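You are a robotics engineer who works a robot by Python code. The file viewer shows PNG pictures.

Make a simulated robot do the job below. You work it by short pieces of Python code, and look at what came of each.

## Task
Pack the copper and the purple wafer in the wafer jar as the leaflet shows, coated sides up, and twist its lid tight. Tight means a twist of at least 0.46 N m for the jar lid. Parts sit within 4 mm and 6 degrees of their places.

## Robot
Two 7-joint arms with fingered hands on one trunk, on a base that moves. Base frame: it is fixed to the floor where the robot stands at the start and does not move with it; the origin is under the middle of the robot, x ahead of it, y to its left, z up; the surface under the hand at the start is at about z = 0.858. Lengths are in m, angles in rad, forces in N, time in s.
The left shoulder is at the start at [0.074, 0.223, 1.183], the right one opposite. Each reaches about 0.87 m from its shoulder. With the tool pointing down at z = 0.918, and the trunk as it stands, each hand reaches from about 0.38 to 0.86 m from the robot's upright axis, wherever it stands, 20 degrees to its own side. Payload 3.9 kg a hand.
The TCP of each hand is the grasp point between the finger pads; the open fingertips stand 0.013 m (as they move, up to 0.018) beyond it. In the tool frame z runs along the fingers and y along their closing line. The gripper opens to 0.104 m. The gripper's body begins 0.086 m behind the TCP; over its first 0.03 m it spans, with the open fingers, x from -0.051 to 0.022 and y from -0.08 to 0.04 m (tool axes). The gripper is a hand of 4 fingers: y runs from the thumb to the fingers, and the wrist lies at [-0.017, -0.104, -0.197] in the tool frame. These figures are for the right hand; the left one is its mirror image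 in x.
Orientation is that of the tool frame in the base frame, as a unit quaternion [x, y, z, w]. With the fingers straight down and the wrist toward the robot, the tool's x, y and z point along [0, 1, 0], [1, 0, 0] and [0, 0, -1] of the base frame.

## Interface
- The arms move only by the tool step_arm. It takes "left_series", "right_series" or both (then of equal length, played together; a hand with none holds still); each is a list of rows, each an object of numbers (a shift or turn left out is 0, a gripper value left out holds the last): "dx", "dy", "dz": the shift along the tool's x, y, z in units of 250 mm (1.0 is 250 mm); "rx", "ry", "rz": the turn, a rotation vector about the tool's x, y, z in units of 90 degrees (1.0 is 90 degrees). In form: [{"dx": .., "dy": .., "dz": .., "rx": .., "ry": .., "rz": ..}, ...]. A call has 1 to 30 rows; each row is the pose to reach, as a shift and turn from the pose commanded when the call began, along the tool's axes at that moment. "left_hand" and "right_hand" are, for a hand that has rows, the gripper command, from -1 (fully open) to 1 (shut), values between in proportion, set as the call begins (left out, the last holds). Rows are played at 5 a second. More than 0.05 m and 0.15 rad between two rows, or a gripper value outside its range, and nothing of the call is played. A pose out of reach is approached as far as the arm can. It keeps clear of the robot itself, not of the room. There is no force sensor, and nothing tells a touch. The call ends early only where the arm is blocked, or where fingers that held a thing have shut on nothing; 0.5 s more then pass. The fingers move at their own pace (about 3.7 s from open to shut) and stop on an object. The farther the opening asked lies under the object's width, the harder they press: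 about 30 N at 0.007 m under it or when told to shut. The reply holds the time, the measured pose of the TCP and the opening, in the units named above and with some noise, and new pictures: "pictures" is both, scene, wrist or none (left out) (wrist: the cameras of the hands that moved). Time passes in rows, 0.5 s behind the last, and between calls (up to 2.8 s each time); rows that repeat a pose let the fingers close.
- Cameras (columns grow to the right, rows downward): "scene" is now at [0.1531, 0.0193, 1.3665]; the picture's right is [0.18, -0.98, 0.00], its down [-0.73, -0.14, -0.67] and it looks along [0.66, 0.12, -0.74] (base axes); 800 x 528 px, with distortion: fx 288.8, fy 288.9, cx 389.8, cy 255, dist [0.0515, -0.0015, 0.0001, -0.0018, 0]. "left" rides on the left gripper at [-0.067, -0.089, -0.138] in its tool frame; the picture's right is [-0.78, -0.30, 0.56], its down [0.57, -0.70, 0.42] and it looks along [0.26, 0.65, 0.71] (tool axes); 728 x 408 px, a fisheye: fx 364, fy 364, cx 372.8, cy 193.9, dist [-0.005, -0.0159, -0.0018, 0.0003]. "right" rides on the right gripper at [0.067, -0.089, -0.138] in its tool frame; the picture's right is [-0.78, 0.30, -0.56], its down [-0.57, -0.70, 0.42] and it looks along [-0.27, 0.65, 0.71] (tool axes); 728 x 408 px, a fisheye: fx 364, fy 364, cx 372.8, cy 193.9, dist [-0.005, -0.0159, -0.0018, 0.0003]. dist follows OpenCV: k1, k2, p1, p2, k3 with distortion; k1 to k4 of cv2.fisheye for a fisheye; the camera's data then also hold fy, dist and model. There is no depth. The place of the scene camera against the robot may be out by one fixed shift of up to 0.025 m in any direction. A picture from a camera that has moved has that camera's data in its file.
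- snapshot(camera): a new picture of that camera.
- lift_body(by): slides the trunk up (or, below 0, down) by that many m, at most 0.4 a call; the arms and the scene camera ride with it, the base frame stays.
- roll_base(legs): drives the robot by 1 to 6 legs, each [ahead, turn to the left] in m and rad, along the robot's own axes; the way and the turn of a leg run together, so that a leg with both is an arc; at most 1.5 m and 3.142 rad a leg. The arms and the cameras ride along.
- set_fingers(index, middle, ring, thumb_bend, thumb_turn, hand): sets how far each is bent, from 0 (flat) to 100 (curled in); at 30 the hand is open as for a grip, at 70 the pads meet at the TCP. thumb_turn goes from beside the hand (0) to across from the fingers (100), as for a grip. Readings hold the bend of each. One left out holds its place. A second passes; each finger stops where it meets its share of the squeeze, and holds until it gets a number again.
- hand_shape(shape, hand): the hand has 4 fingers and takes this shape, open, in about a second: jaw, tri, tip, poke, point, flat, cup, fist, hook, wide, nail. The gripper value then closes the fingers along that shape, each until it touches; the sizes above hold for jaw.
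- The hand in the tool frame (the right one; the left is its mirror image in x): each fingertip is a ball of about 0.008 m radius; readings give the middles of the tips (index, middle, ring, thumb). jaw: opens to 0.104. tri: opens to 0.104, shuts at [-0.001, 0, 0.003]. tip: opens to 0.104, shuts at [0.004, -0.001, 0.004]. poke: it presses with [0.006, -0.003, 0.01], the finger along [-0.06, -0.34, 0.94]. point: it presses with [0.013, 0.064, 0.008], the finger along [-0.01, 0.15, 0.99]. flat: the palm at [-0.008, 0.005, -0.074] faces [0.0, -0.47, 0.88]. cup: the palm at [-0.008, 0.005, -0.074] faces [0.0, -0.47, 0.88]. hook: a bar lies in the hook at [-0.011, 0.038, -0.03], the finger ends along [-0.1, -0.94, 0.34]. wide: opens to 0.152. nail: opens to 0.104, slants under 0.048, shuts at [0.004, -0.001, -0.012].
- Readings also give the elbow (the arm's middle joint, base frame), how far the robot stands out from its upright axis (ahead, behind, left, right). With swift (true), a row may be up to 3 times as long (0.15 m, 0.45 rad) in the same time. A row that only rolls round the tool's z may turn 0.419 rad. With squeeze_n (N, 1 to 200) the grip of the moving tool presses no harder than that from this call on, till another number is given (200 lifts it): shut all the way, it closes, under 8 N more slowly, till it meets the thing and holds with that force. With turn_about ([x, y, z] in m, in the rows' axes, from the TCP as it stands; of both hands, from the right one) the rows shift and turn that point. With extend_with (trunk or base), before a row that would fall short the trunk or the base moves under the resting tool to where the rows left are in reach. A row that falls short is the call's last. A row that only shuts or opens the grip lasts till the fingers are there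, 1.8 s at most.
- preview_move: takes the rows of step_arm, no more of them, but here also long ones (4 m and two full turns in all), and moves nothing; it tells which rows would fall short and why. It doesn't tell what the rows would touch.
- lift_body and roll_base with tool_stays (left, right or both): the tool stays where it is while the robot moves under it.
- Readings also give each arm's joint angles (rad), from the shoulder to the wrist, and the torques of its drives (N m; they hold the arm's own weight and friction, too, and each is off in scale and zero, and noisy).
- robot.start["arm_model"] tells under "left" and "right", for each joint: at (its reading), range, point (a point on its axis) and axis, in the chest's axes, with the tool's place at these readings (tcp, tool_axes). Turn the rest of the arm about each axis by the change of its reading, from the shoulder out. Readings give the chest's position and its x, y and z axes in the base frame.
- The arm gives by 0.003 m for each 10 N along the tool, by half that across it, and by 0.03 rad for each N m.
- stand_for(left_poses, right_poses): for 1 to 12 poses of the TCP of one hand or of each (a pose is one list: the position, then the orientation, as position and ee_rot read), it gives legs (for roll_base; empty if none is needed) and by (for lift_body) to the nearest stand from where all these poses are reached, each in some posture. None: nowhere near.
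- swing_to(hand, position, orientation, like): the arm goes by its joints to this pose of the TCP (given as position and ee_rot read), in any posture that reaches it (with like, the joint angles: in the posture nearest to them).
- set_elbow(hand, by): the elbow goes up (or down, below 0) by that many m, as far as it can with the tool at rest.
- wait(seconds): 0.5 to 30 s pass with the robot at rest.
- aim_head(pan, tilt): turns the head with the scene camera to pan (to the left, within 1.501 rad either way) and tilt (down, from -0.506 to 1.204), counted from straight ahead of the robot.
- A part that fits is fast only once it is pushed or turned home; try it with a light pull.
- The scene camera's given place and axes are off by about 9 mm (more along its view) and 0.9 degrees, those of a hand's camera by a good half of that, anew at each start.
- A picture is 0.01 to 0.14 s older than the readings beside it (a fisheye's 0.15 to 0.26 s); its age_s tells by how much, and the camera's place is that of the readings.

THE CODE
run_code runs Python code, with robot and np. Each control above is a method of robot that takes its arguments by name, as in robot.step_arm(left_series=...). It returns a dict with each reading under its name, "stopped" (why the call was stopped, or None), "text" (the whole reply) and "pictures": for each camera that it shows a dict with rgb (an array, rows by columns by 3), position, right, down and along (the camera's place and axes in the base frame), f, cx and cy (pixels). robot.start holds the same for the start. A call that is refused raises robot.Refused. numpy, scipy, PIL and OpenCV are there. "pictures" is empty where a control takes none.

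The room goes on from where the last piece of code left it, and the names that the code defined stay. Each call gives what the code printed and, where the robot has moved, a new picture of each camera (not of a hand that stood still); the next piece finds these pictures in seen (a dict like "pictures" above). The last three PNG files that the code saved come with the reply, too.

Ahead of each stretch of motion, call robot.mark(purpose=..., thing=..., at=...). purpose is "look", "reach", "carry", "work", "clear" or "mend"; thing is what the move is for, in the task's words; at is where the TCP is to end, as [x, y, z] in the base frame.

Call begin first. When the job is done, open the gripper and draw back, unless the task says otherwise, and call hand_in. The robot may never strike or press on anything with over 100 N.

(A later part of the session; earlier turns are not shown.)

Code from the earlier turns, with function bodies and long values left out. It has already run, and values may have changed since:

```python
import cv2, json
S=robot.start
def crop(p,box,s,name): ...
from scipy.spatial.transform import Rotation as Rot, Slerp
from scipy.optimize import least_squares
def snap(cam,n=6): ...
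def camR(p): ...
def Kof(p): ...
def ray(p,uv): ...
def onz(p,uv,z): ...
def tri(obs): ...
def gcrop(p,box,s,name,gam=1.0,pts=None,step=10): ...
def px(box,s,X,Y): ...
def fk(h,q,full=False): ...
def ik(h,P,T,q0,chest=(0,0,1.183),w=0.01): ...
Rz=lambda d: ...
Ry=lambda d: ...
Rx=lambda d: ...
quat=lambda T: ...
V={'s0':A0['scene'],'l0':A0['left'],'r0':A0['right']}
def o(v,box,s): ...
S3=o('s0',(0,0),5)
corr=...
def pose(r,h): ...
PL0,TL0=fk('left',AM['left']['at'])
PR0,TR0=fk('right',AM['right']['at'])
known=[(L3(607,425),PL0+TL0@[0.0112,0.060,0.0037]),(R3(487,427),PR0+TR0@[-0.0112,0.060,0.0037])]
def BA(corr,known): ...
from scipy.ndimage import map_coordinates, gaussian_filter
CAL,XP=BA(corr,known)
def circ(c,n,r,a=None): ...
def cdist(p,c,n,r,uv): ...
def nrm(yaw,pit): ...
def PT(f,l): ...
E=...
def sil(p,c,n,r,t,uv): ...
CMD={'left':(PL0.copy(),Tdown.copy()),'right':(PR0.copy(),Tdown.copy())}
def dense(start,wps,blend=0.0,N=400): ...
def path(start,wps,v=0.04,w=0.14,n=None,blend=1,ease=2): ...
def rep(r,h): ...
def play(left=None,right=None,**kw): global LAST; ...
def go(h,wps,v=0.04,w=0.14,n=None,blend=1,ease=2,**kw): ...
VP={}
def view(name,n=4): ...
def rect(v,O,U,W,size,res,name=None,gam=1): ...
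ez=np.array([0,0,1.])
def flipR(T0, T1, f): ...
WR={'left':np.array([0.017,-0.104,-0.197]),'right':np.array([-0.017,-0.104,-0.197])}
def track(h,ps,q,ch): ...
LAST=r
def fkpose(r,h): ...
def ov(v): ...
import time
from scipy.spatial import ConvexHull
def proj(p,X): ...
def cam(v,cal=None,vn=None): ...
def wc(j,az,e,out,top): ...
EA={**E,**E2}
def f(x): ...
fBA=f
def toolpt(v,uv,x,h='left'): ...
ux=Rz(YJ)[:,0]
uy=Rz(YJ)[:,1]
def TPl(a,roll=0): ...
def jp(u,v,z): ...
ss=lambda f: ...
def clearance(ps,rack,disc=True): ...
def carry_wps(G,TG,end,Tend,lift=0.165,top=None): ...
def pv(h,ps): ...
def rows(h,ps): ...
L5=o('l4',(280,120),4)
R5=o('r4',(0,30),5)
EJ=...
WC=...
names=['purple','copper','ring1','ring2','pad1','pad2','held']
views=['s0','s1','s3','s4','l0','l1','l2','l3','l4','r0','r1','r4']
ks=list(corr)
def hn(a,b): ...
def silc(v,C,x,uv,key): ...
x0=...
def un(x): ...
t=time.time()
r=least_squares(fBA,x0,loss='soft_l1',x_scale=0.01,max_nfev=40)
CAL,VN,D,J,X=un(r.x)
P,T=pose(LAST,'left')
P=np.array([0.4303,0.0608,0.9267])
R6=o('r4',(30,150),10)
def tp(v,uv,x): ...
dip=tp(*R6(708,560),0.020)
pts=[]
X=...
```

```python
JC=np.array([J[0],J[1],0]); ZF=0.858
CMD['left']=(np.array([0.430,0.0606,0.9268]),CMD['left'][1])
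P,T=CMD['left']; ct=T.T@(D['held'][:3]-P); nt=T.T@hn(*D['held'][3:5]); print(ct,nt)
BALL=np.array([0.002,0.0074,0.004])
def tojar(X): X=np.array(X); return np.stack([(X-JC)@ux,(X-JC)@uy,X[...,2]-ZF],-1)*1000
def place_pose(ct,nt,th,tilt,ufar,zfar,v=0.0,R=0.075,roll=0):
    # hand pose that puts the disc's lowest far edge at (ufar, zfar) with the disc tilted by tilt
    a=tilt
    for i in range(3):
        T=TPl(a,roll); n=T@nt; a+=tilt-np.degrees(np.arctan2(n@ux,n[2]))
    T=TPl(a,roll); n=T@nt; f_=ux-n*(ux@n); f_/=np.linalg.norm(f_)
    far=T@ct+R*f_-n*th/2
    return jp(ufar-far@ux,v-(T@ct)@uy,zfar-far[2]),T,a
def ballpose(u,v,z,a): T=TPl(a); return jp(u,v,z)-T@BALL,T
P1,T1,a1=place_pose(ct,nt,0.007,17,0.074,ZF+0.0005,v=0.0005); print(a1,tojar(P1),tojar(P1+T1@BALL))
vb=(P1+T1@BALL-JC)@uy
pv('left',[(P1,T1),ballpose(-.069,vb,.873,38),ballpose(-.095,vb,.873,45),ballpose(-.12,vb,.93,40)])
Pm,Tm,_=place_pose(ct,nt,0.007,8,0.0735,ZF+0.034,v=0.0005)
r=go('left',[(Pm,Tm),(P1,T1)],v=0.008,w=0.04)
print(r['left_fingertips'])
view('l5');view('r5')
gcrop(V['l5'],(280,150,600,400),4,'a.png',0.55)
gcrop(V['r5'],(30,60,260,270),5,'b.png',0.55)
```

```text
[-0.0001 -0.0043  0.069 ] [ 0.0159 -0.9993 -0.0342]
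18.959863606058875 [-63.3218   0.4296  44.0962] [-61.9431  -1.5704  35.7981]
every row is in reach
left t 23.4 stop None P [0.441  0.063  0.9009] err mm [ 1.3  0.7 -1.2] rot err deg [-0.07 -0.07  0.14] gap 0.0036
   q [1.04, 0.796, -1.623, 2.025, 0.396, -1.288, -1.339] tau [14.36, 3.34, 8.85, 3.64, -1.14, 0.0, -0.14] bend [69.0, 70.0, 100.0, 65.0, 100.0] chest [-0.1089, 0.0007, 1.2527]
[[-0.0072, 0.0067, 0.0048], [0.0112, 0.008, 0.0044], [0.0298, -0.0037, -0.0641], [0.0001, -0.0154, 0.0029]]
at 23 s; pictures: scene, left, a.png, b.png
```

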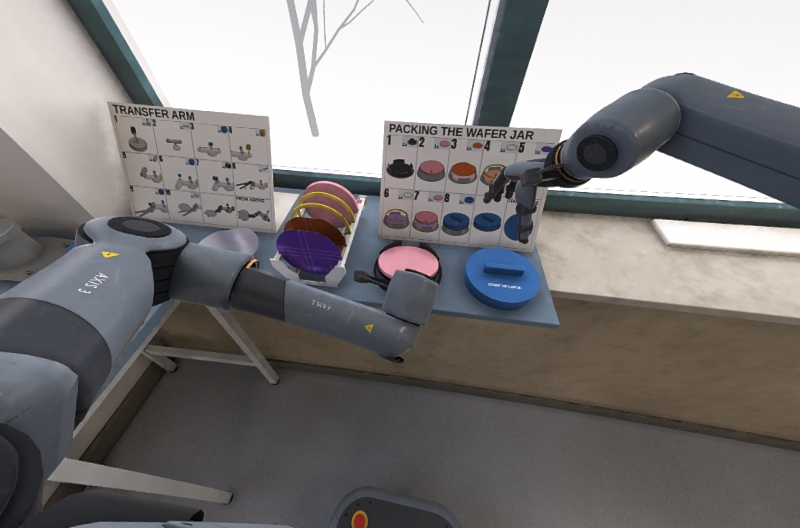

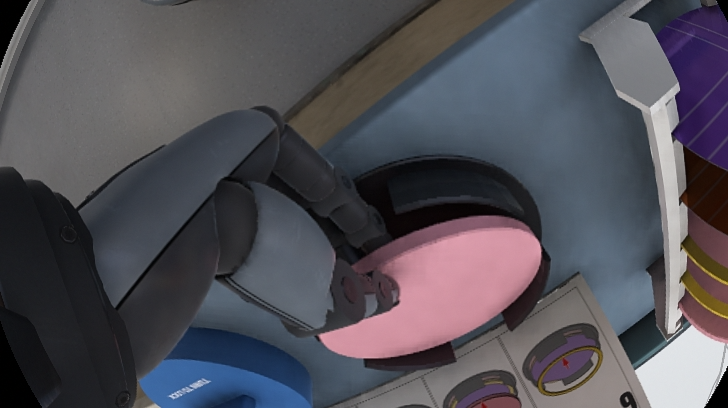

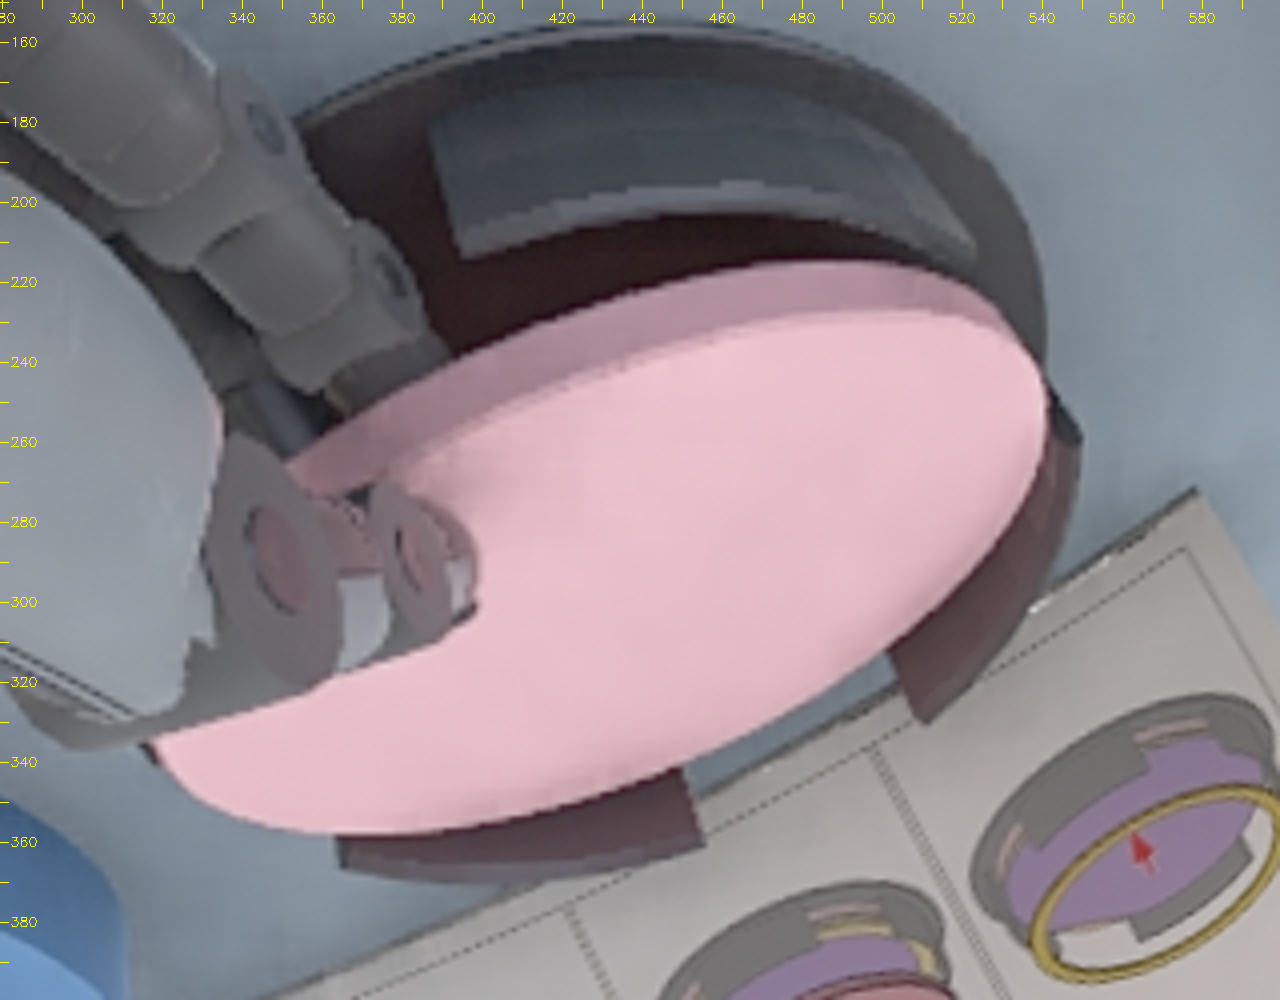

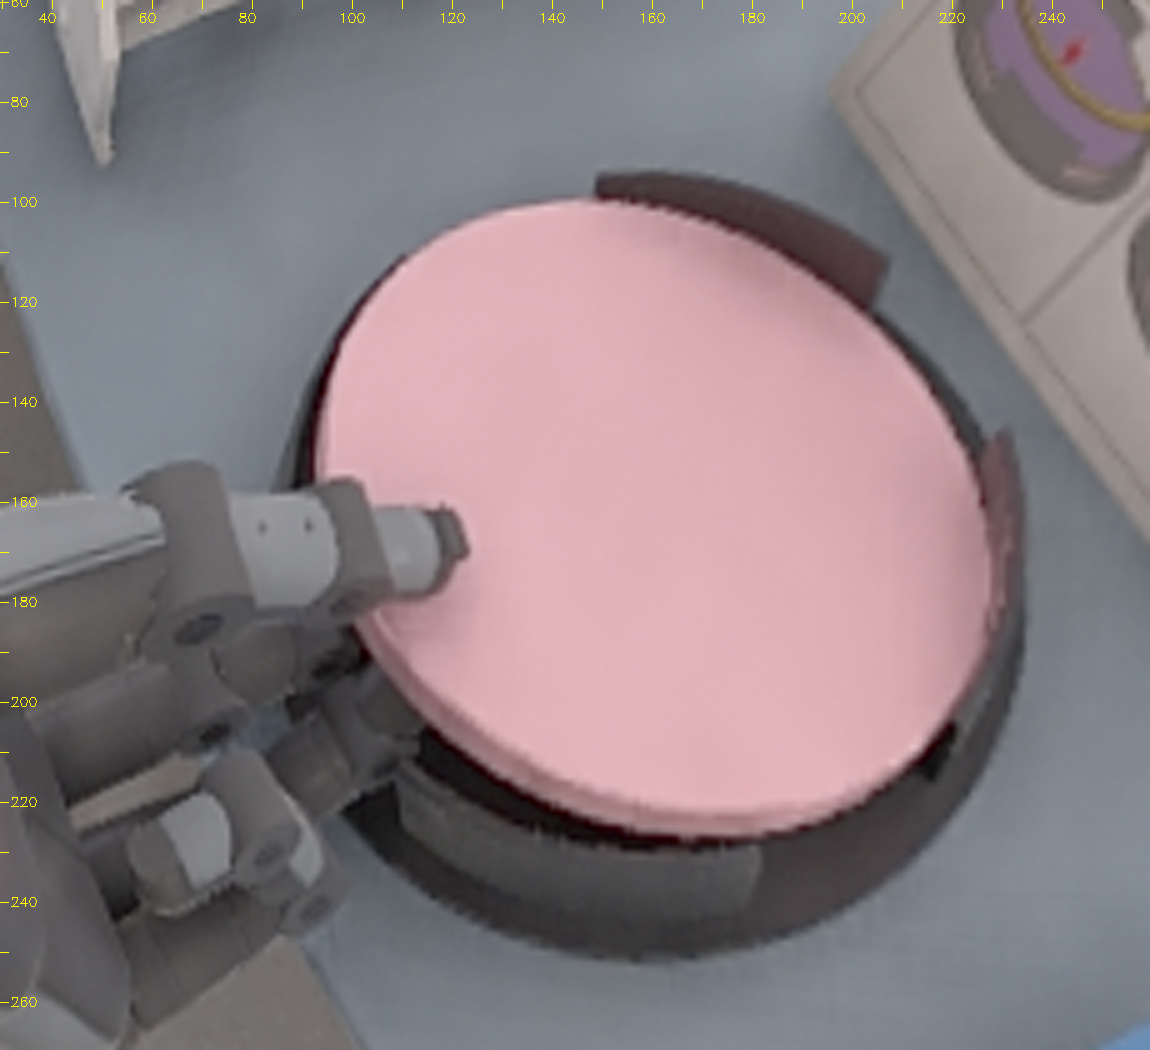

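```python
def hullpts(p,c,n,r,t,m=90):
    Q=np.vstack([proj(p,circ(c+s*t/2*np.array(n),n,r,np.arange(0,360,2.))) for s in(-1,1)])
    Hh=Q[ConvexHull(Q).vertices]; Hh=np.vstack([Hh,Hh[:1]]); s=np.r_[0,np.cumsum(np.hypot(*np.diff(Hh,axis=0).T))]
    u=np.linspace(0,s[-1],m,endpoint=False); X=np.stack([np.interp(u,s,Hh[:,i]) for i in(0,1)],1)
    d=np.roll(X,-1,0)-np.roll(X,1,0); d/=np.hypot(*d.T)[:,None]
    return X,np.stack([d[:,1],-d[:,0]],1)
def edges(F,X,N,w,thr):
    s=np.arange(-w,w+.01,.1); out=[]
    for x,n in zip(X,N):
        if not(w<x[0]<F.shape[1]-w and w<x[1]<F.shape[0]-w): continue
        pr=map_coordinates(F,[x[1]+s*n[1],x[0]+s*n[0]],order=1); g=-np.gradient(gaussian_filter(pr,5))*10; i=g.argmax()
        if g[i]>thr and 3<i<len(s)-4: out.append(x+s[i]*n)
    return np.array(out).reshape(-1,2)
def feat(v,kind):
    a=V[v]['rgbf']; R_,G_,B_=a[...,0],a[...,1],a[...,2]
    return {'pink':R_-G_,'dark':-B_,'copper':R_-B_,'yellow':(R_+G_)/2-B_,'purple':(R_+B_)/2-G_,'blue':B_-R_,'red':R_}[kind]
def fitjar(v,j0=None,w=3,verbose=True):
    j=np.array(J[:2] if j0 is None else j0); C=cam(v); F=feat(v,'dark')
    for ww in(w,2):
        X,N=hullpts(C,np.r_[j,J[2]-.0015],ez,J[3],.003,140)
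        uv=edges(F,X,N,ww,8)
        out=uv+4*(uv-X.mean(0))/np.hypot(*(uv-X.mean(0)).T)[:,None]; col=V[v]['rgbf'][out[:,1].astype(int).clip(0,F.shape[0]-1),out[:,0].astype(int).clip(0,F.shape[1]-1)]
        uv=uv[col[:,2]>col[:,0]*1.1]
        r=least_squares(lambda x:sil(C,np.r_[x,J[2]-.0015],ez,J[3],.003,uv),j,loss='cauchy',f_scale=.4,x_scale=.001); j=r.x
    if verbose: print(v,'jar',tojar(np.r_[j,ZF])[:2].round(2),len(uv),np.median(abs(r.fun)).round(2))
    return j
for v in ['r1','r4','r5','l4','l5','s3','s4']: fitjar(v)
def shift(v0,v1,box):
    x0,y0,x1,y1=box; g=lambda v:V[v]['rgbf'][y0:y1,x0:x1].mean(2).astype(np.float32)
    return cv2.findTransformECC(g(v0),g(v1),np.eye(2,3,dtype=np.float32),cv2.MOTION_TRANSLATION)[1][:,2]
print(shift('r4','r5',(220,20,330,120)),shift('r4','r5',(30,40,120,95)),shift('r1','r4',(220,20,330,120)))
```

```text
r1 jar [-0.72 -0.57] 110 0.18
r4 jar [-0.84 -0.48] 63 0.11
r5 jar [1.42 2.21] 79 0.19
l4 jar [-0.13 -0.04] 55 0.2
l5 jar [3.58 1.74] 51 0.2
s3 jar [-0.25 -0.09] 108 0.1
s4 jar [1.17 0.1 ] 66 0.1
[ 0.0297 -0.0982] [0.116  0.0961] [ 0.7561 -1.4022]
at 23 s; pictures: none, as the robot has not moved
```

```python
def fitdisc(vs,kind,c0,n0,R=0.075,th=0.007,ws=(8,4,2),thr=3,free=False,cams=None,pri=None):
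    x=np.r_[c0,n0[0]/n0[2],n0[1]/n0[2],R,th]; C=cams or {v:cam(v) for v in vs}; F={v:feat(v,kind) for v in vs}
    for w in ws:
        UV={}
        for v in vs:
            X,N=hullpts(C[v],x[:3],hn(x[3],x[4]),x[5],x[6]); UV[v]=edges(F[v],X,N,w,thr)
        def f(x): return np.r_[np.concatenate([sil(C[v],x[:3],hn(x[3],x[4]),x[5],x[6],UV[v]) for v in vs]),(x[5:]-[R,th])*(10 if free else 1e5),pri(x) if pri else []]
        r=least_squares(f,x,loss='soft_l1' if w>2 else 'cauchy',f_scale=.4,x_scale=[.001,.001,.001,.01,.01,.001,.001]); x=r.x
    n=hn(x[3],x[4]); print(vs,'c',tojar(x[:3]).round(1),'tilt,roll',np.degrees([np.arcsin(n@ux),np.arcsin(n@uy)]).round(1),'R,th',x[5:],{v:len(UV[v]) for v in vs},np.median(abs(r.fun)).round(2))
    return x[:3],n
for fr in (False,True):
    c4,n4=fitdisc(['l4','r4'],'pink',D['held'][:3],hn(*D['held'][3:5]),free=fr)
    c5,n5=fitdisc(['l5','r5'],'pink',P1+T1@ct,T1@nt,free=fr)
print('planned',tojar(P1+T1@ct))
for v,c,n in(('l4',c4,n4),('l5',c5,n5)):
    P,T=pose(VP[v]['r'],'left'); print(T.T@(c-P),T.T@n)
def jarov(v,j,yaw=None):
    jj=J.copy(); jj[:2]=j
    if yaw is not None: jj[4]=yaw
    X=[wc(jj,az,e,out,1) for az in(45,135,225,315) for e in np.linspace(-1,1,9) for out in(0,1)]+[wc(jj,az,e,out,t) for az in(45,135,225,315) for e in(-1,1) for out in(0,1) for t in(0,.5)]
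    return [(proj(cam(v),X),(0,255,0)),(proj(cam(v),circ(np.r_[j,J[2]],ez,J[3],np.arange(0,360,6.))),(255,0,0))]
gcrop(V['l5'],(280,150,600,400),4,'a.png',0.55,jarov('l5',fitjar('l5')))
gcrop(V['r5'],(70,80,250,260),6,'b.png',0.55,jarov('r5',fitjar('r5')))
```

```text
['l4', 'r4'] c [-5.2 -0.4 66.8] tilt,roll [ 3.8 -0.8] R,th [0.075 0.007] {'l4': 77, 'r4': 86} 0.35
['l5', 'r5'] c [ 3.3  2.1 27.5] tilt,roll [15.4 -0.3] R,th [0.075 0.007] {'l5': 77, 'r5': 84} 0.29
['l4', 'r4'] c [-4.6 -0.6 66.4] tilt,roll [ 4.6 -1.1] R,th [0.0754 0.0086] {'l4': 77, 'r4': 86} 0.12
['l5', 'r5'] c [ 3.2  1.7 27.5] tilt,roll [15.7 -0.5] R,th [0.0754 0.0073] {'l5': 77, 'r5': 84} 0.3
planned [ 3.2995  0.5    25.7687]
[-0.0013 -0.0051  0.0694] [ 0.0177 -0.9995 -0.0253]
[-0.0005 -0.0065  0.0667] [ 0.0114 -0.9984 -0.0559]
l5 jar [3.58 1.74] 51 0.2
r5 jar [1.42 2.21] 79 0.19
at 23 s; pictures: a.png, b.png
```

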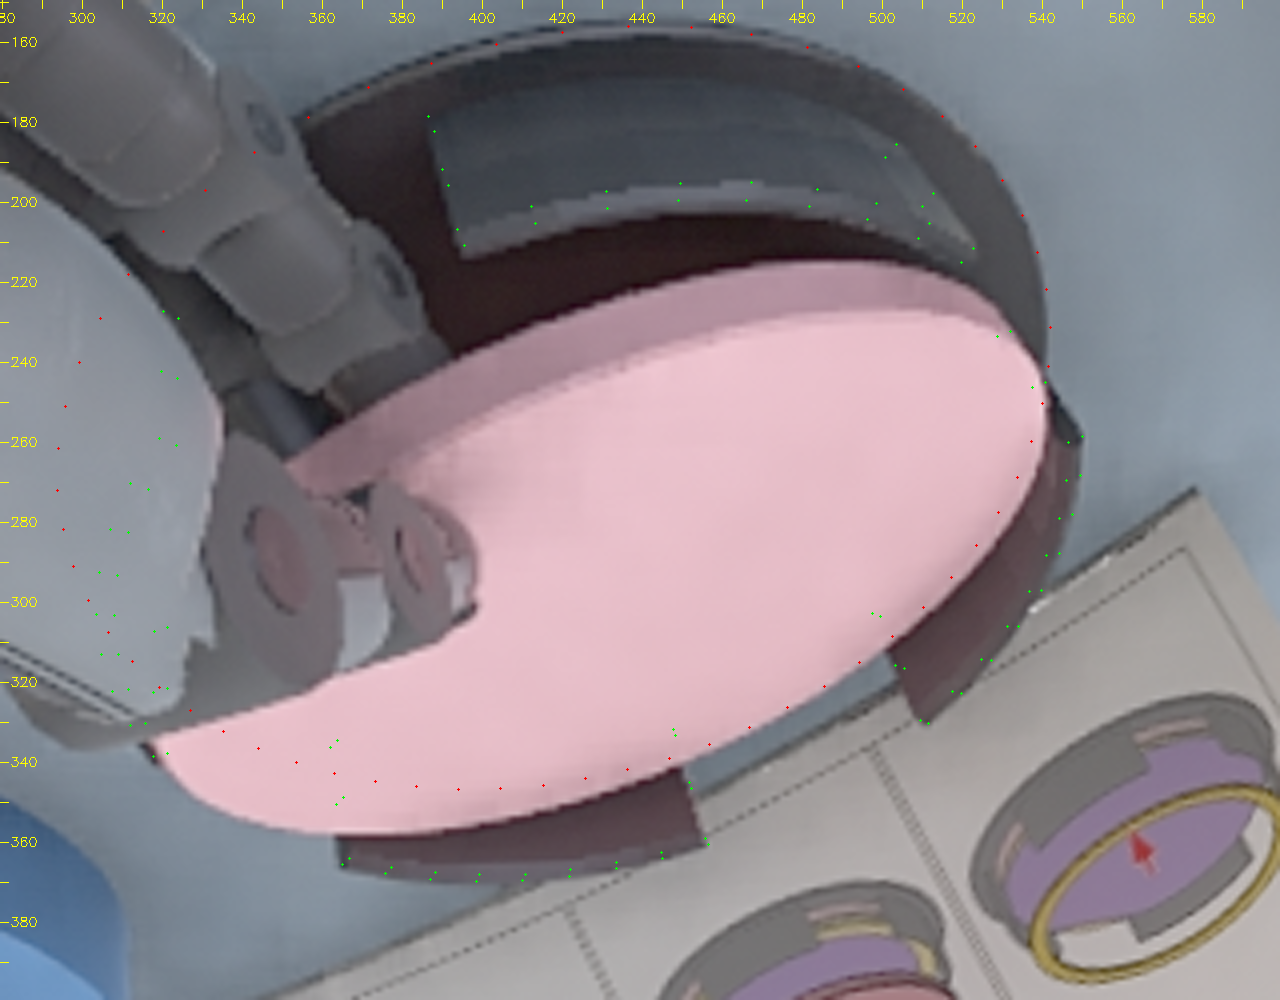

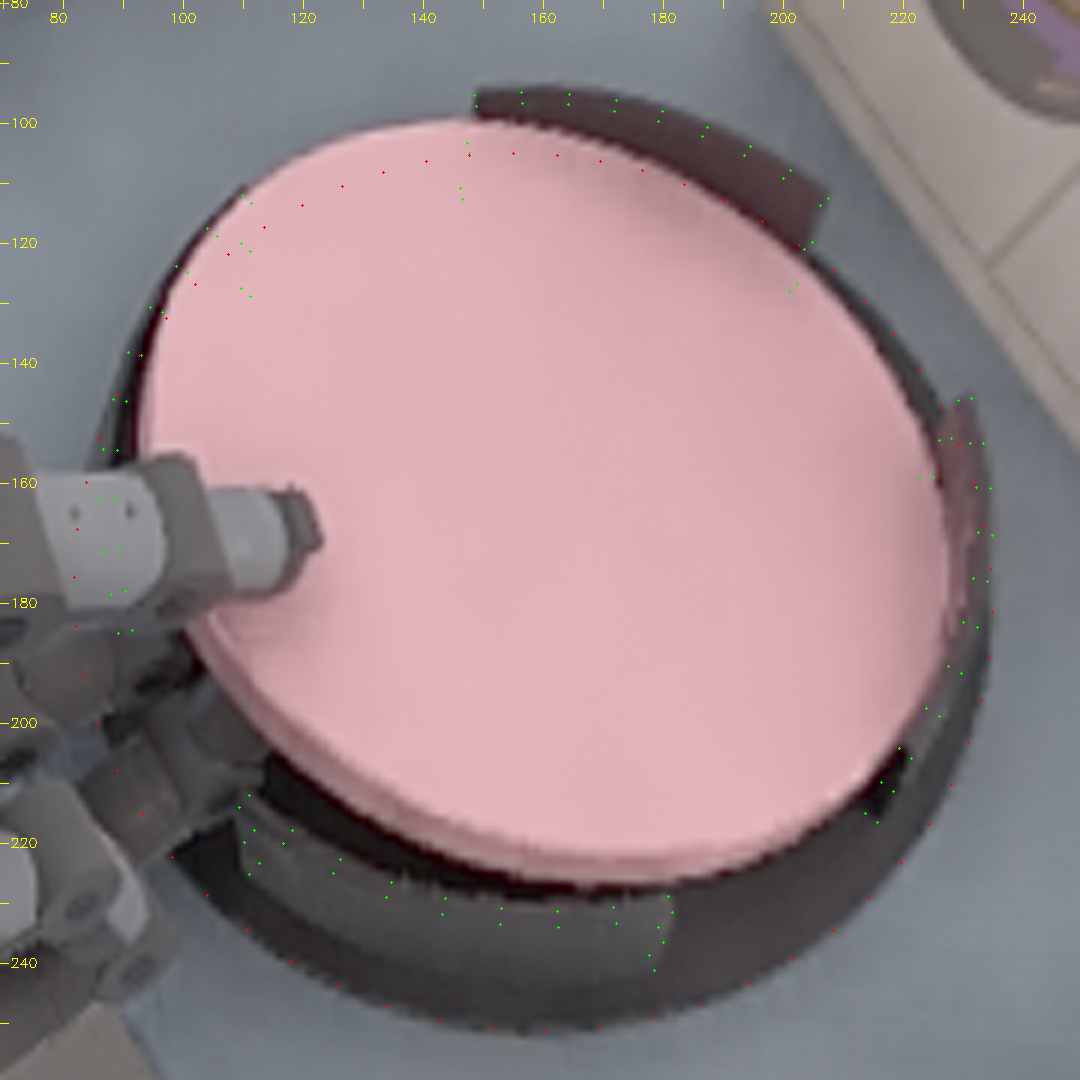

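```python
def same(v,ref):
    for k in ['position','right','down','along']: V[v][k]=V[ref][k]
    V[v].pop('R0',None); VN[v]=VN[ref]
same('r5','r4')
JR=fitjar('r4'); J0=J[:2].copy()
def jarnow(v):
    global JC
    j=fitjar(v,JC[:2]-J0+JR,verbose=False); JC=np.r_[J0+j-JR,0]; print('jar shift from start mm',((j-JR)*1000).round(2))
jarnow('r5')
c5,n5=fitdisc(['l5','r5'],'pink',c5,n5,free=True)
print('ball',tojar(CMD['left'][0]+CMD['left'][1]@BALL))
r=robot.set_fingers(thumb_bend=55,hand='left'); LAST=r; print(r['left_fingertips'],r['left_bend'])
view('l6');view('r6');same('r6','r4');jarnow('r6')
c6,n6=fitdisc(['l6','r6'],'pink',c5,n5,free=True)
```

```text
r4 jar [-0.84 -0.48] 63 0.11
jar shift from start mm [2.44 0.81]
['l5', 'r5'] c [ 2.2  0.4 26.1] tilt,roll [15.2 -0. ] R,th [0.0758 0.006 ] {'l5': 77, 'r5': 84} 0.3
ball [-64.4111  -2.2838  35.7981]
[[-0.007, 0.0075, 0.0043], [0.0112, 0.008, 0.0044], [0.0298, -0.0037, -0.0641], [0.0019, -0.0277, 0.004]] [69.0, 70.0, 100.0, 58.0, 100.0]
jar shift from start mm [2.92 0.71]
['l6', 'r6'] c [-0.4 -1.6 29.7] tilt,roll [14.8 -1.2] R,th [0.0747 0.0071] {'l6': 76, 'r6': 84} 0.17
at 24 s; pictures: scene, left
```

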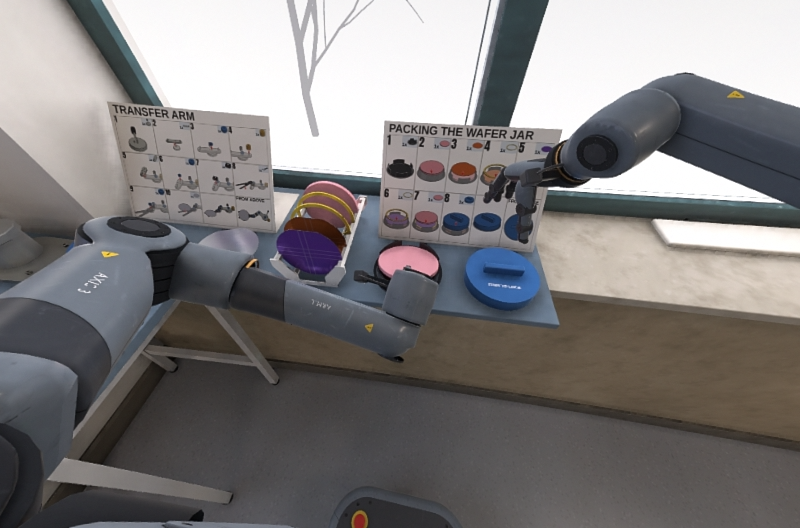

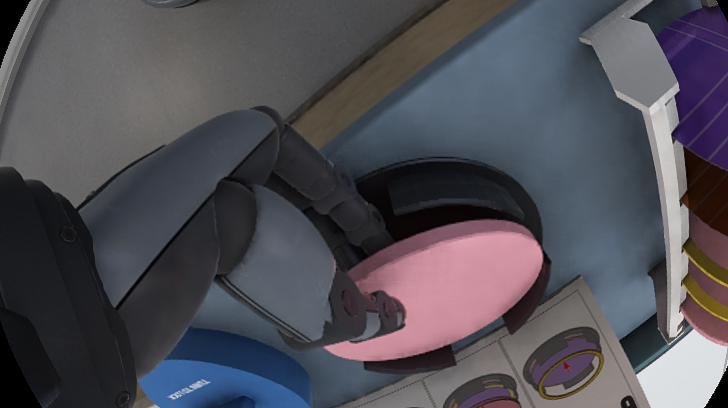

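```python
rep(LAST,'left'); print(fkpose(LAST,'left')[0],fkpose(VP['l5']['r'],'left')[0])
print('leaflet shift',shift('l5','l6',(520,310,620,400)),'rack',shift('l5','l6',(590,10,700,150)),'hand',shift('l5','l6',(30,150,220,350)),'r',shift('r5','r6',(220,20,330,120)),'r ring finger',shift('r5','r6',(55,210,100,250)))
print(V['l5']['position'],V['l6']['position'],V['l5']['along'],V['l6']['along'])
gcrop(V['l6'],(280,150,600,400),4,'a.png',0.55,jarov('l6',JC[:2]))
gcrop(V['r6'],(70,80,250,260),6,'b.png',0.55,jarov('r6',JC[:2]))
```

```text
left t 24.2 stop None P [0.4411 0.063  0.9009] err mm [ 1.4  0.7 -1.2] rot err deg [-0.07 -0.07  0.14] gap 0.0212
   q [1.04, 0.796, -1.623, 2.025, 0.396, -1.286, -1.34] tau [14.11, 2.98, 8.87, 3.41, -1.24, -0.07, -0.11] bend [69.0, 70.0, 100.0, 58.0, 100.0] chest [-0.1088, 0.0006, 1.2527]
[0.4405 0.0642 0.9004] [0.4405 0.0647 0.9005]
leaflet shift [0.7606 3.6464] rack [-0.253   0.6424] hand [-0.0875  0.1036] r [0.0216 0.0139] r ring finger [-0.0738 -1.0848]
[0.3369 0.1272 1.0289] [0.337  0.1272 1.0289] [ 0.4747 -0.248  -0.8445] [ 0.4744 -0.2481 -0.8447]
at 24 s; pictures: a.png, b.png
```

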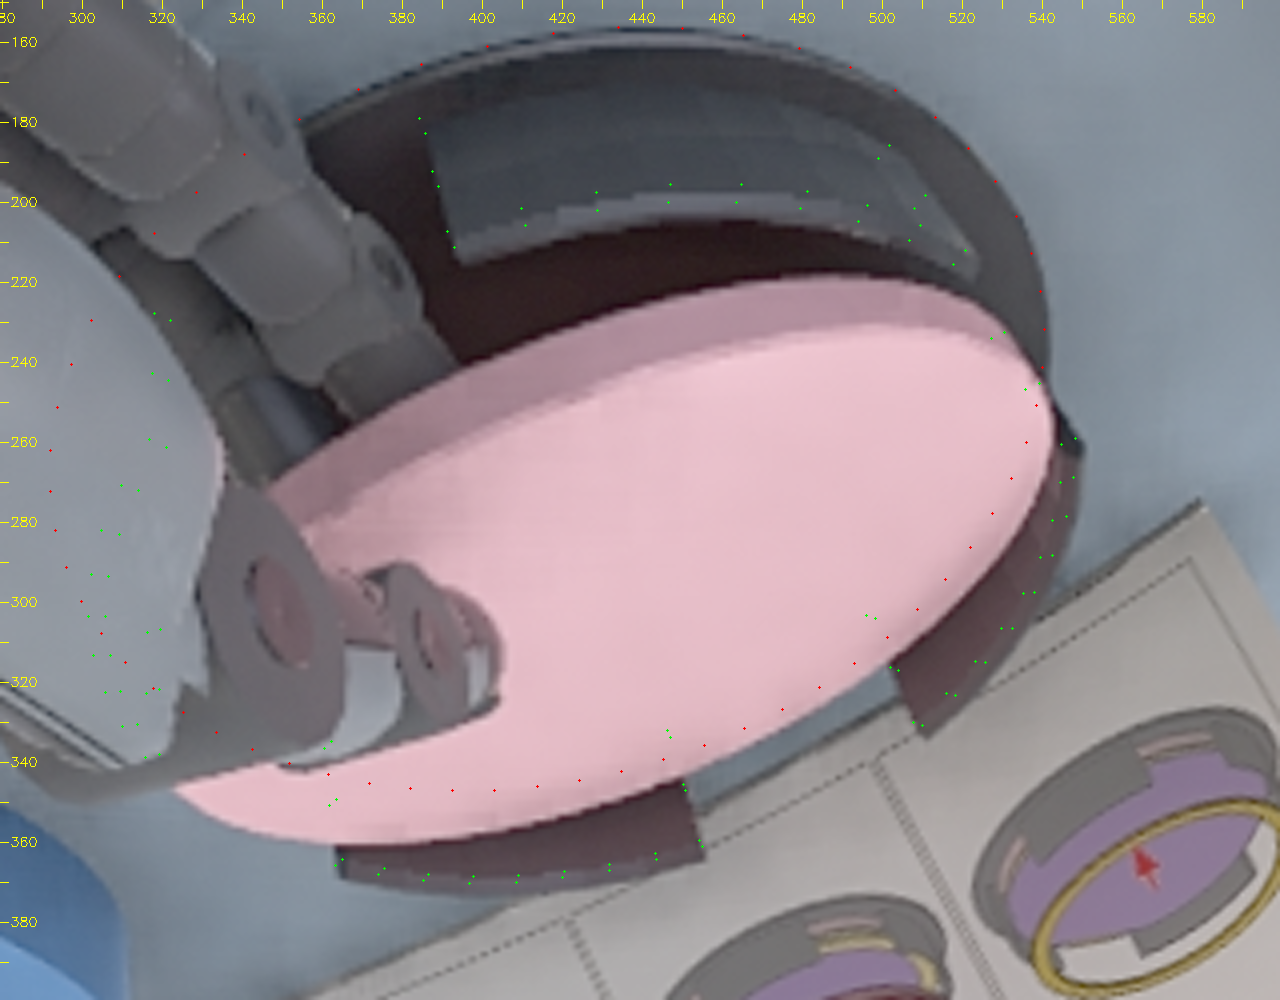

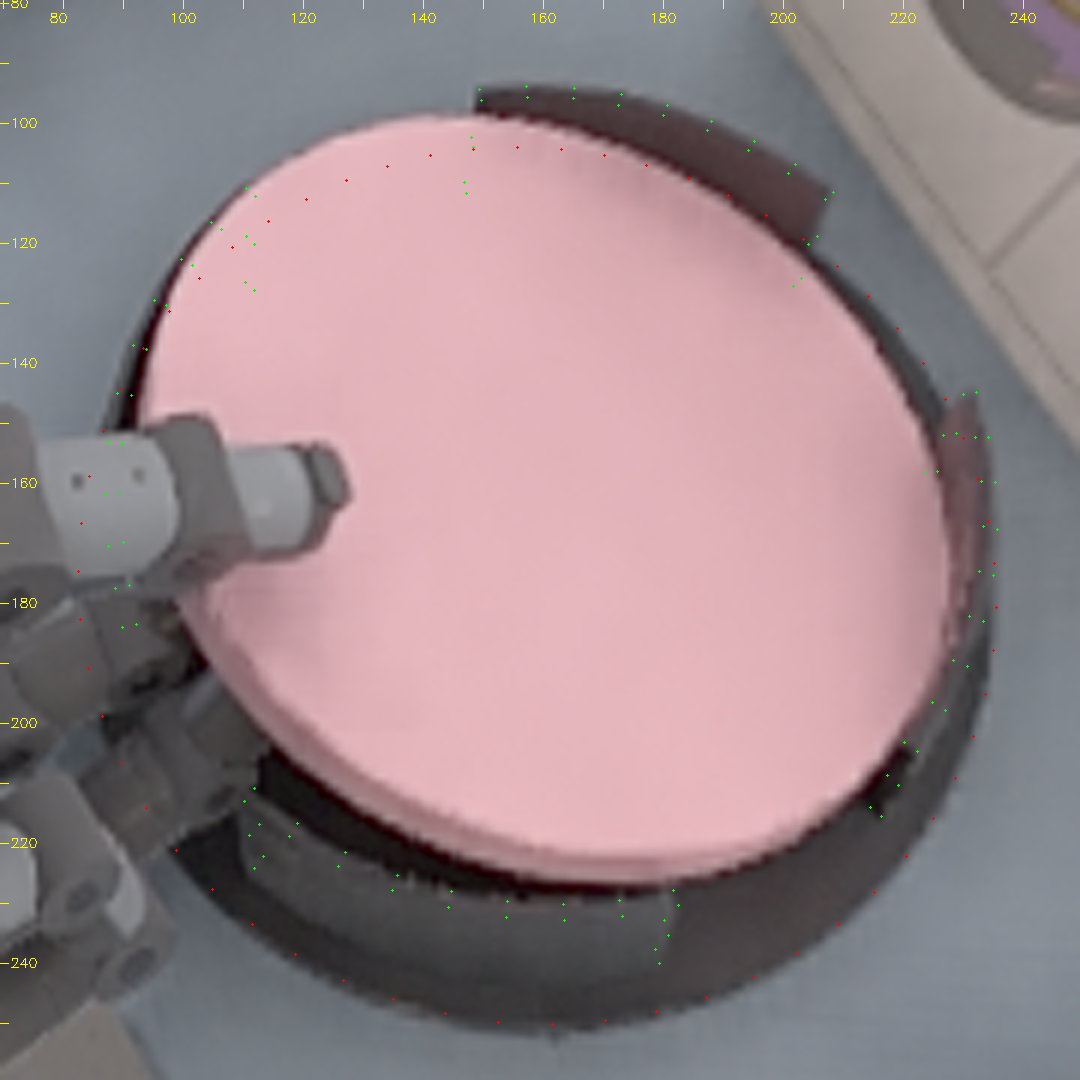

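```python
def leafplane():
    X=np.array([XP[k] for k in XP if (k[0]=='f' or k.startswith('arr') or k.startswith('g') or k in('leafin','leaf67','leaf78'))]); c=X.mean(0); n=np.linalg.svd(X-c)[2][2]; n*=np.sign(n[2])
    U=np.cross(ez,n);U/=np.linalg.norm(U); W=np.cross(n,U); O=XP['leafin']-n*((XP['leafin']-c)@n)
    return O-U*0.02+W*0.14,U,-W
def leafmatch(v,ref,LP,fe=None,s=24):
    O,U,W=LP; rs=0.0005; size=(620,320); h=22
    g=lambda v:cv2.GaussianBlur(cv2.cvtColor(rect(v,O,U,W,size,rs),cv2.COLOR_RGB2GRAY).astype(np.float32),(0,0),1.2)
    A,B=g(ref),g(v); out={}
    if fe is None: fe=cv2.goodFeaturesToTrack(A,50,0.02,30,blockSize=21)[:,0].astype(int)
    for i,(a,b) in enumerate(fe):
        if min(a,b)<h+s or a>size[0]-h-s-1 or b>size[1]-h-s-1: continue
        Wn=B[b-h-s:b+h+s+1,a-h-s:a+h+s+1]
        if (B[b-h:b+h+1,a-h:a+h+1]==0).mean()>0.0: continue
        m=cv2.matchTemplate(Wn,A[b-h:b+h+1,a-h:a+h+1],cv2.TM_CCOEFF_NORMED)
        m=cv2.resize(m,None,fx=5,fy=5,interpolation=cv2.INTER_CUBIC); _,mx,_,l=cv2.minMaxLoc(m)
        if mx>0.93:
            da,db=(np.array(l)-2)/5-s; out[i]=(O+U*a*rs+W*b*rs,proj(cam(v),O+U*(a+da)*rs+W*(b+db)*rs)[0])
    return out,fe
LP=leafplane(); m,FE=leafmatch('r1','r1',LP)
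views=['s0','s1','s3','s4','l0','l1','l2','l3','l4','r0','r1','r4']
M={v:leafmatch(v,'r1',LP,FE)[0] for v in ['r1','r0','r4','l0','l1','l2','l3','l4','s1']}; print({v:len(M[v]) for v in M})
for i in M['r1']:
    ob=[(v,M[v][i][1]) for v in M if i in M[v]]
    if len(ob)>=5: corr['g%d'%i]=ob
ks=list(corr); OB={v:([i for i,k in enumerate(ks) for w,uv in corr[k] if w==v],np.array([uv for k in ks for w,uv in corr[k] if w==v])) for v in views}
CAMT={'l':np.array([-0.067,-0.089,-0.138]),'r':np.array([0.067,-0.089,-0.138])}
RCT={'l':TL0.T@camR(V['l0']),'r':TR0.T@camR(V['r0'])}
def vprior(v,d):
    if v[0]=='s': return d/[.002,.002,.002,.0008,.0008,.0008]
    w=RCT[v[0]].T@(WR['left' if v[0]=='l' else 'right']-CAMT[v[0]])
    return np.r_[d[:3]/.005,(d[3:]+np.cross(d[:3],w))/.001]
def fBA(x):
    cal,vn,d,j,X=un(x); C={v:cam(v,cal,vn) for v in views}; res=[]
    for v in views: res+=[((proj(C[v],X[OB[v][0]])-OB[v][1])/0.3).ravel(),vprior(v,vn[v])]
    for (v,uv),Xk in known: res.append(proj(cam(v,cal,{}),Xk)[0]-uv)
    res+=[cal['s']/[.012,.012,.012,.012,.012,.014],cal['l']/[.007,.007,.007,.003,.003,.004],cal['r']/[.007,.007,.007,.003,.003,.004]]
    for k in names:
        for v,uv in EA[k]:
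            if not(k=='pad1' and v=='l2' and 0): res.append(silc(v,C[v],d[k],uv,k)/0.7)
        res.append([(d[k][5]-.075)/.001,(d[k][6]-.001)/.0002] if k in E else [(d[k][5]-.075)/.001,(d[k][6]-.005)/.003])
    for v,uv in EJ: res.append(silc(v,C[v],j,uv,'jar')/0.6)
    for (v,uv),*a in WC: res.append((proj(C[v],wc(j,*a))[0]-uv)/0.6)
    return np.concatenate(res)
x0=np.r_[CAL['s'],CAL['l'],CAL['r'],np.concatenate([VN.get(v,np.zeros(6)) for v in views]),np.concatenate([D[k] for k in names]),J,np.ravel([tri([(cam(v),uv) for v,uv in corr[k]])[0] for k in ks])]
t=time.time(); r=least_squares(fBA,x0,loss='soft_l1',x_scale=0.01,max_nfev=40); print(time.time()-t,r.fun.std(),r.status)
CAL,VN,D,J,X=un(r.x); XP.update(zip(ks,X))
print(CAL)
for v in VN: print(v,VN[v])
print('jar',J,np.degrees(J[4:6]))
for k in D: print(k,D[k],np.degrees(D[k][3:5]),'top',circ(D[k][:3],nrm(*D[k][3:5]),D[k][5],[0])[0])
for k in ['leafBL','l2BR','leafrear','rackFRb']: print(k,XP[k])
```

```text
{'r1': 33, 'r0': 25, 'r4': 33, 'l0': 24, 'l1': 13, 'l2': 7, 'l3': 19, 'l4': 21, 's1': 28}
7.89258074760437 0.726282865686245 2
{'s': array([ 0.0028,  0.0078,  0.0064, -0.0124,  0.0132, -0.0068]), 'l': array([ 0.0041, -0.0024, -0.0034, -0.0005,  0.0007, -0.0033]), 'r': array([ 0.0027,  0.003 , -0.0027,  0.0013,  0.0003,  0.0011])}
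s0 [ 0.0001  0.0004  0.0012  0.      0.0005 -0.0003]
s1 [ 0.      0.     -0.0006  0.     -0.      0.0002]
s3 [-0.     -0.0002 -0.0003 -0.0001  0.     -0.0001]
s4 [ 0.     -0.     -0.0001 -0.     -0.0004  0.0001]
l0 [-0.0005  0.     -0.0011 -0.0001  0.0015  0.0005]
l1 [-0.0029  0.0004  0.0008  0.0002  0.0001 -0.0006]
l2 [-0.0028  0.0006 -0.0006 -0.0003 -0.0003 -0.0006]
l3 [-0.0017 -0.0001  0.001   0.0003  0.0002  0.0009]
l4 [ 0.0031  0.0028  0.0007  0.0008  0.0005 -0.0004]
r0 [-0.0028 -0.0018 -0.0011 -0.0001 -0.0003  0.001 ]
r1 [ 0.0026 -0.0002 -0.0002  0.0001 -0.     -0.0006]
r4 [-0.0007  0.0029 -0.0007 -0.0001  0.0012  0.0001]
jar [0.5025 0.0646 0.8583 0.088  0.0373 0.4695 0.0776 0.0026 0.0282] [ 2.1351 26.9011]
purple [ 0.443   0.2889  0.9457  0.0428 -0.0087  0.0745  0.001 ] [ 2.4494 -0.498 ] top [0.4436 0.289  1.0201]
copper [0.4868 0.2904 0.9451 0.0418 0.0221 0.0744 0.001 ] [2.3965 1.2642] top [0.4851 0.2904 1.0195]
ring1 [ 0.532   0.292   0.9437  0.0394 -0.0053  0.075   0.0024] [ 2.259 -0.303] top [0.5323 0.2921 1.0187]
ring2 [0.5775 0.2937 0.9442 0.0356 0.0406 0.0751 0.003 ] [2.0394 2.3266] top [0.5744 0.2936 1.0192]
pad1 [ 0.6212  0.2959  0.9428  0.0472 -0.0171  0.0753  0.0072] [ 2.7072 -0.9777] top [0.6225 0.2959 1.0181]
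pad2 [ 0.6641  0.2971  0.9415  0.0455 -0.0472  0.0763  0.0053] [ 2.6074 -2.7029] top [0.6677 0.2973 1.0177]
held [ 0.4987  0.0636  0.9242  0.0702 -0.0141  0.0756  0.008 ] [ 4.022  -0.8051] top [0.4997 0.0636 0.9998]
leafBL [0.6086 0.1636 0.8572]
l2BR [0.5763 0.4574 0.8555]
leafrear [0.8007 0.1719 0.8578]
rackFRb [0.4236 0.2279 0.8525]
at 24 s; pictures: none, as the robot has not moved
```

```python
LP=leafplane(); _,FE=leafmatch('r1','r1',LP); ZF=J[2]; J0=J[:2].copy(); JC=np.r_[J0+[.003,.001],0]
def jaredges(v,j,w):
    C=cam(v);F=feat(v,'dark'); X,N=hullpts(C,np.r_[j,J[2]-.0015],ez,J[3],.003,140); uv=edges(F,X,N,w,6)
    if len(uv)==0: return uv
    out=uv+4*(uv-X.mean(0))/np.hypot(*(uv-X.mean(0)).T)[:,None]; col=V[v]['rgbf'][out[:,1].astype(int).clip(0,F.shape[0]-1),out[:,0].astype(int).clip(0,F.shape[1]-1)]
    return uv[col[:,2]>col[:,0]*1.1]
def register(vs,jar=True):
    global JC
    for v in vs: VN[v]=np.zeros(6)
    j=JC[:2].copy()
    for it,w in enumerate((0,5,2)):
        Mv={v:leafmatch(v,'r1',LP,FE)[0] for v in vs}; Ed={v:jaredges(v,j,w) if (w and jar) else np.zeros((0,2)) for v in vs}
        def f(x):
            res=[(x[:2]-JC[:2])/0.02]
            for i,v in enumerate(vs):
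                d=x[2+6*i:8+6*i]; C=cam(v,None,{v:d}); res.append(vprior(v,d))
                if Mv[v]: res.append(((proj(C,[a for a,b in Mv[v].values()])-[b for a,b in Mv[v].values()])/0.4).ravel())
                if len(Ed[v]): res.append(sil(C,np.r_[x[:2],J[2]-.0015],ez,J[3],.003,Ed[v])/0.6)
            return np.concatenate(res)
        r=least_squares(f,np.r_[j,np.concatenate([VN[v] for v in vs])],loss='soft_l1',x_scale=.002); j=r.x[:2]
        for i,v in enumerate(vs): VN[v]=r.x[2+6*i:8+6*i]
    if jar: JC=np.r_[j,0]
    print('jar shift from start mm',((j-J0)*1000).round(1),{v:(len(Mv[v]),len(Ed[v])) for v in vs},'res',np.median(abs(r.fun)).round(2))
def handpose(v):
    h={'l':'left','r':'right'}[v[0]]; P,T=pose(VP[v]['r'],h); a=cam(v,None,{}); b=cam(v); dR=b['R']@a['R'].T
    P2,T2=b['position']+dR@(P-a['position']),dR@T; Pc,Tc=VP[v]['cmd'][h]
    print(v,'true-cmd mm',((P2-Pc)*1000).round(1),'deg',np.degrees(Rot.from_matrix(T2@Tc.T).as_rotvec()).round(2))
    return P2,T2
for k,c,n in(('4',c4,n4),('5',c5,n5),('6',c5,n5)):
    register(['l'+k,'r'+k]); P,T=handpose('l'+k)
    c,n=fitdisc(['l'+k,'r'+k],'pink',c,n,free=True); print('  in tool',T.T@(c-P),T.T@n,'tips',tojar(P+np.array(VP['l'+k]['r']['left_fingertips'])[[0,1,3]]@T.T).round(1).tolist())
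```

```text
jar shift from start mm [-0.4 -0.2] {'l4': (21, 55), 'r4': (33, 63)} res 0.32
l4 true-cmd mm [-1.2 -1.6  2. ] deg [0.26 0.07 0.13]
['l4', 'r4'] c [-3.7 -0.3 66.1] tilt,roll [ 4.7 -1.1] R,th [0.0753 0.0092] {'l4': 78, 'r4': 85} 0.16
  in tool [-0.0007 -0.0047  0.0691] [ 0.0149 -0.9996 -0.0235] tips [[-70.1, 5.2, 61.7], [-69.4, -12.3, 60.3], [-68.4, -1.3, 83.8]]
jar shift from start mm [2.2 0.3] {'l5': (7, 50), 'r5': (33, 82)} res 0.32
l5 true-cmd mm [-0.7 -0.6 -0.4] deg [-0.13 -0.4   0.38]
['l5', 'r5'] c [ 1.9 -0.3 26.3] tilt,roll [15.5 -0.1] R,th [0.0754 0.0085] {'l5': 77, 'r5': 84} 0.18
  in tool [ 0.     -0.0052  0.0696] [ 0.0056 -0.9985 -0.0543] tips [[-63.4, 6.5, 35.5], [-64.1, -11.9, 34.5], [-58.1, -0.7, 57.1]]
jar shift from start mm [2.7 0.3] {'l6': (5, 51), 'r6': (33, 81)} res 0.29
l6 true-cmd mm [ 0.2  0.1 -2.6] deg [-0.03  0.04  0.38]
['l6', 'r6'] c [ 1.6 -0.1 26.4] tilt,roll [15.5 -0.7] R,th [0.0753 0.0082] {'l6': 76, 'r6': 83} 0.1
  in tool [ 0.0005 -0.0078  0.0681] [ 0.0143 -0.9981 -0.0605] tips [[-63.7, 7.0, 32.7], [-63.7, -11.2, 32.2], [-52.5, -1.8, 66.1]]
at 24 s; pictures: none, as the robot has not moved
```

```python
def look(k,kind=None,c=None,n=None,th=0.008,show=True,R=0.0753):
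    view('l'+k);view('r'+k); register(['l'+k,'r'+k]); P,T=handpose('l'+k)
    print('  tips',tojar(P+np.array(LAST['left_fingertips'])[[0,1,3]]@T.T).round(1).tolist())
    ex_={'l':[],'r':[]}
    if kind:
        c,n=fitdisc(['l'+k,'r'+k],kind,c,n,th=th,R=R); print('  in tool',T.T@(c-P),T.T@n)
        ex_={a:[(proj(cam(a+k),circ(c+n*th/2,n,R,np.arange(0,360,5.))),(0,0,255))] for a in 'lr'}
    if show:
        u=proj(cam('l'+k),jp(0,0,.88))[0].astype(int); y0=int(np.clip(u[1]-130,0,148))
        gcrop(V['l'+k],(u[0]-170,y0,u[0]+150,y0+260),4,'a.png',0.55,jarov('l'+k,JC[:2])+ex_['l'])
        gcrop(V['r'+k],(60,70,250,260),6,'b.png',0.55,jarov('r'+k,JC[:2])+ex_['r'])
    return P,T,c,n
b0=tojar(CMD['left'][0]+CMD['left'][1]@BALL)/1000; print(b0)
vb=-0.0015
r=go('left',[ballpose(b0[0]-.003,vb,.886,30),ballpose(b0[0]-.0065,vb,.8755,40)],v=0.004,w=0.04)
print(r['left_fingertips'])
_,_,c,n=look('7','pink',jp(0,0,.876),hn(.15,0))
```

```text
[-0.0641 -0.0021  0.0355]
left t 27.1 stop None P [0.4354 0.0629 0.8821] err mm [-0.9  0.2 -1.6] rot err deg [-0.06  0.17 -0.17] gap 0.023
   q [1.11, 0.778, -1.497, 1.934, 0.946, -1.269, -1.606] tau [15.2, 3.33, 9.15, 1.78, -0.86, 0.07, -0.1] bend [69.0, 71.0, 100.0, 56.0, 100.0] chest [-0.1093, 0.0007, 1.2527]
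[[-0.007, 0.0075, 0.0043], [0.0114, 0.0062, 0.0031], [0.0298, -0.0037, -0.0641], [0.0032, -0.0291, 0.0039]]
jar shift from start mm [2.7 0. ] {'l7': (0, 56), 'r7': (33, 77)} res 0.27
l7 true-cmd mm [-2.5 -0.3 -2.4] deg [-0.11  0.4  -0.21]
  tips [[-73.0, 7.5, 14.6], [-73.2, -10.9, 16.4], [-49.7, -2.8, 42.7]]
['l7', 'r7'] c [ 2.4 -0.8 19.2] tilt,roll [11.5  2. ] R,th [0.0753 0.008 ] {'l7': 61, 'r7': 84} 0.47
  in tool [ 0.001  -0.0449  0.0587] [-0.0337 -0.8752 -0.4826]
at 27 s; pictures: scene, left, a.png, b.png
```

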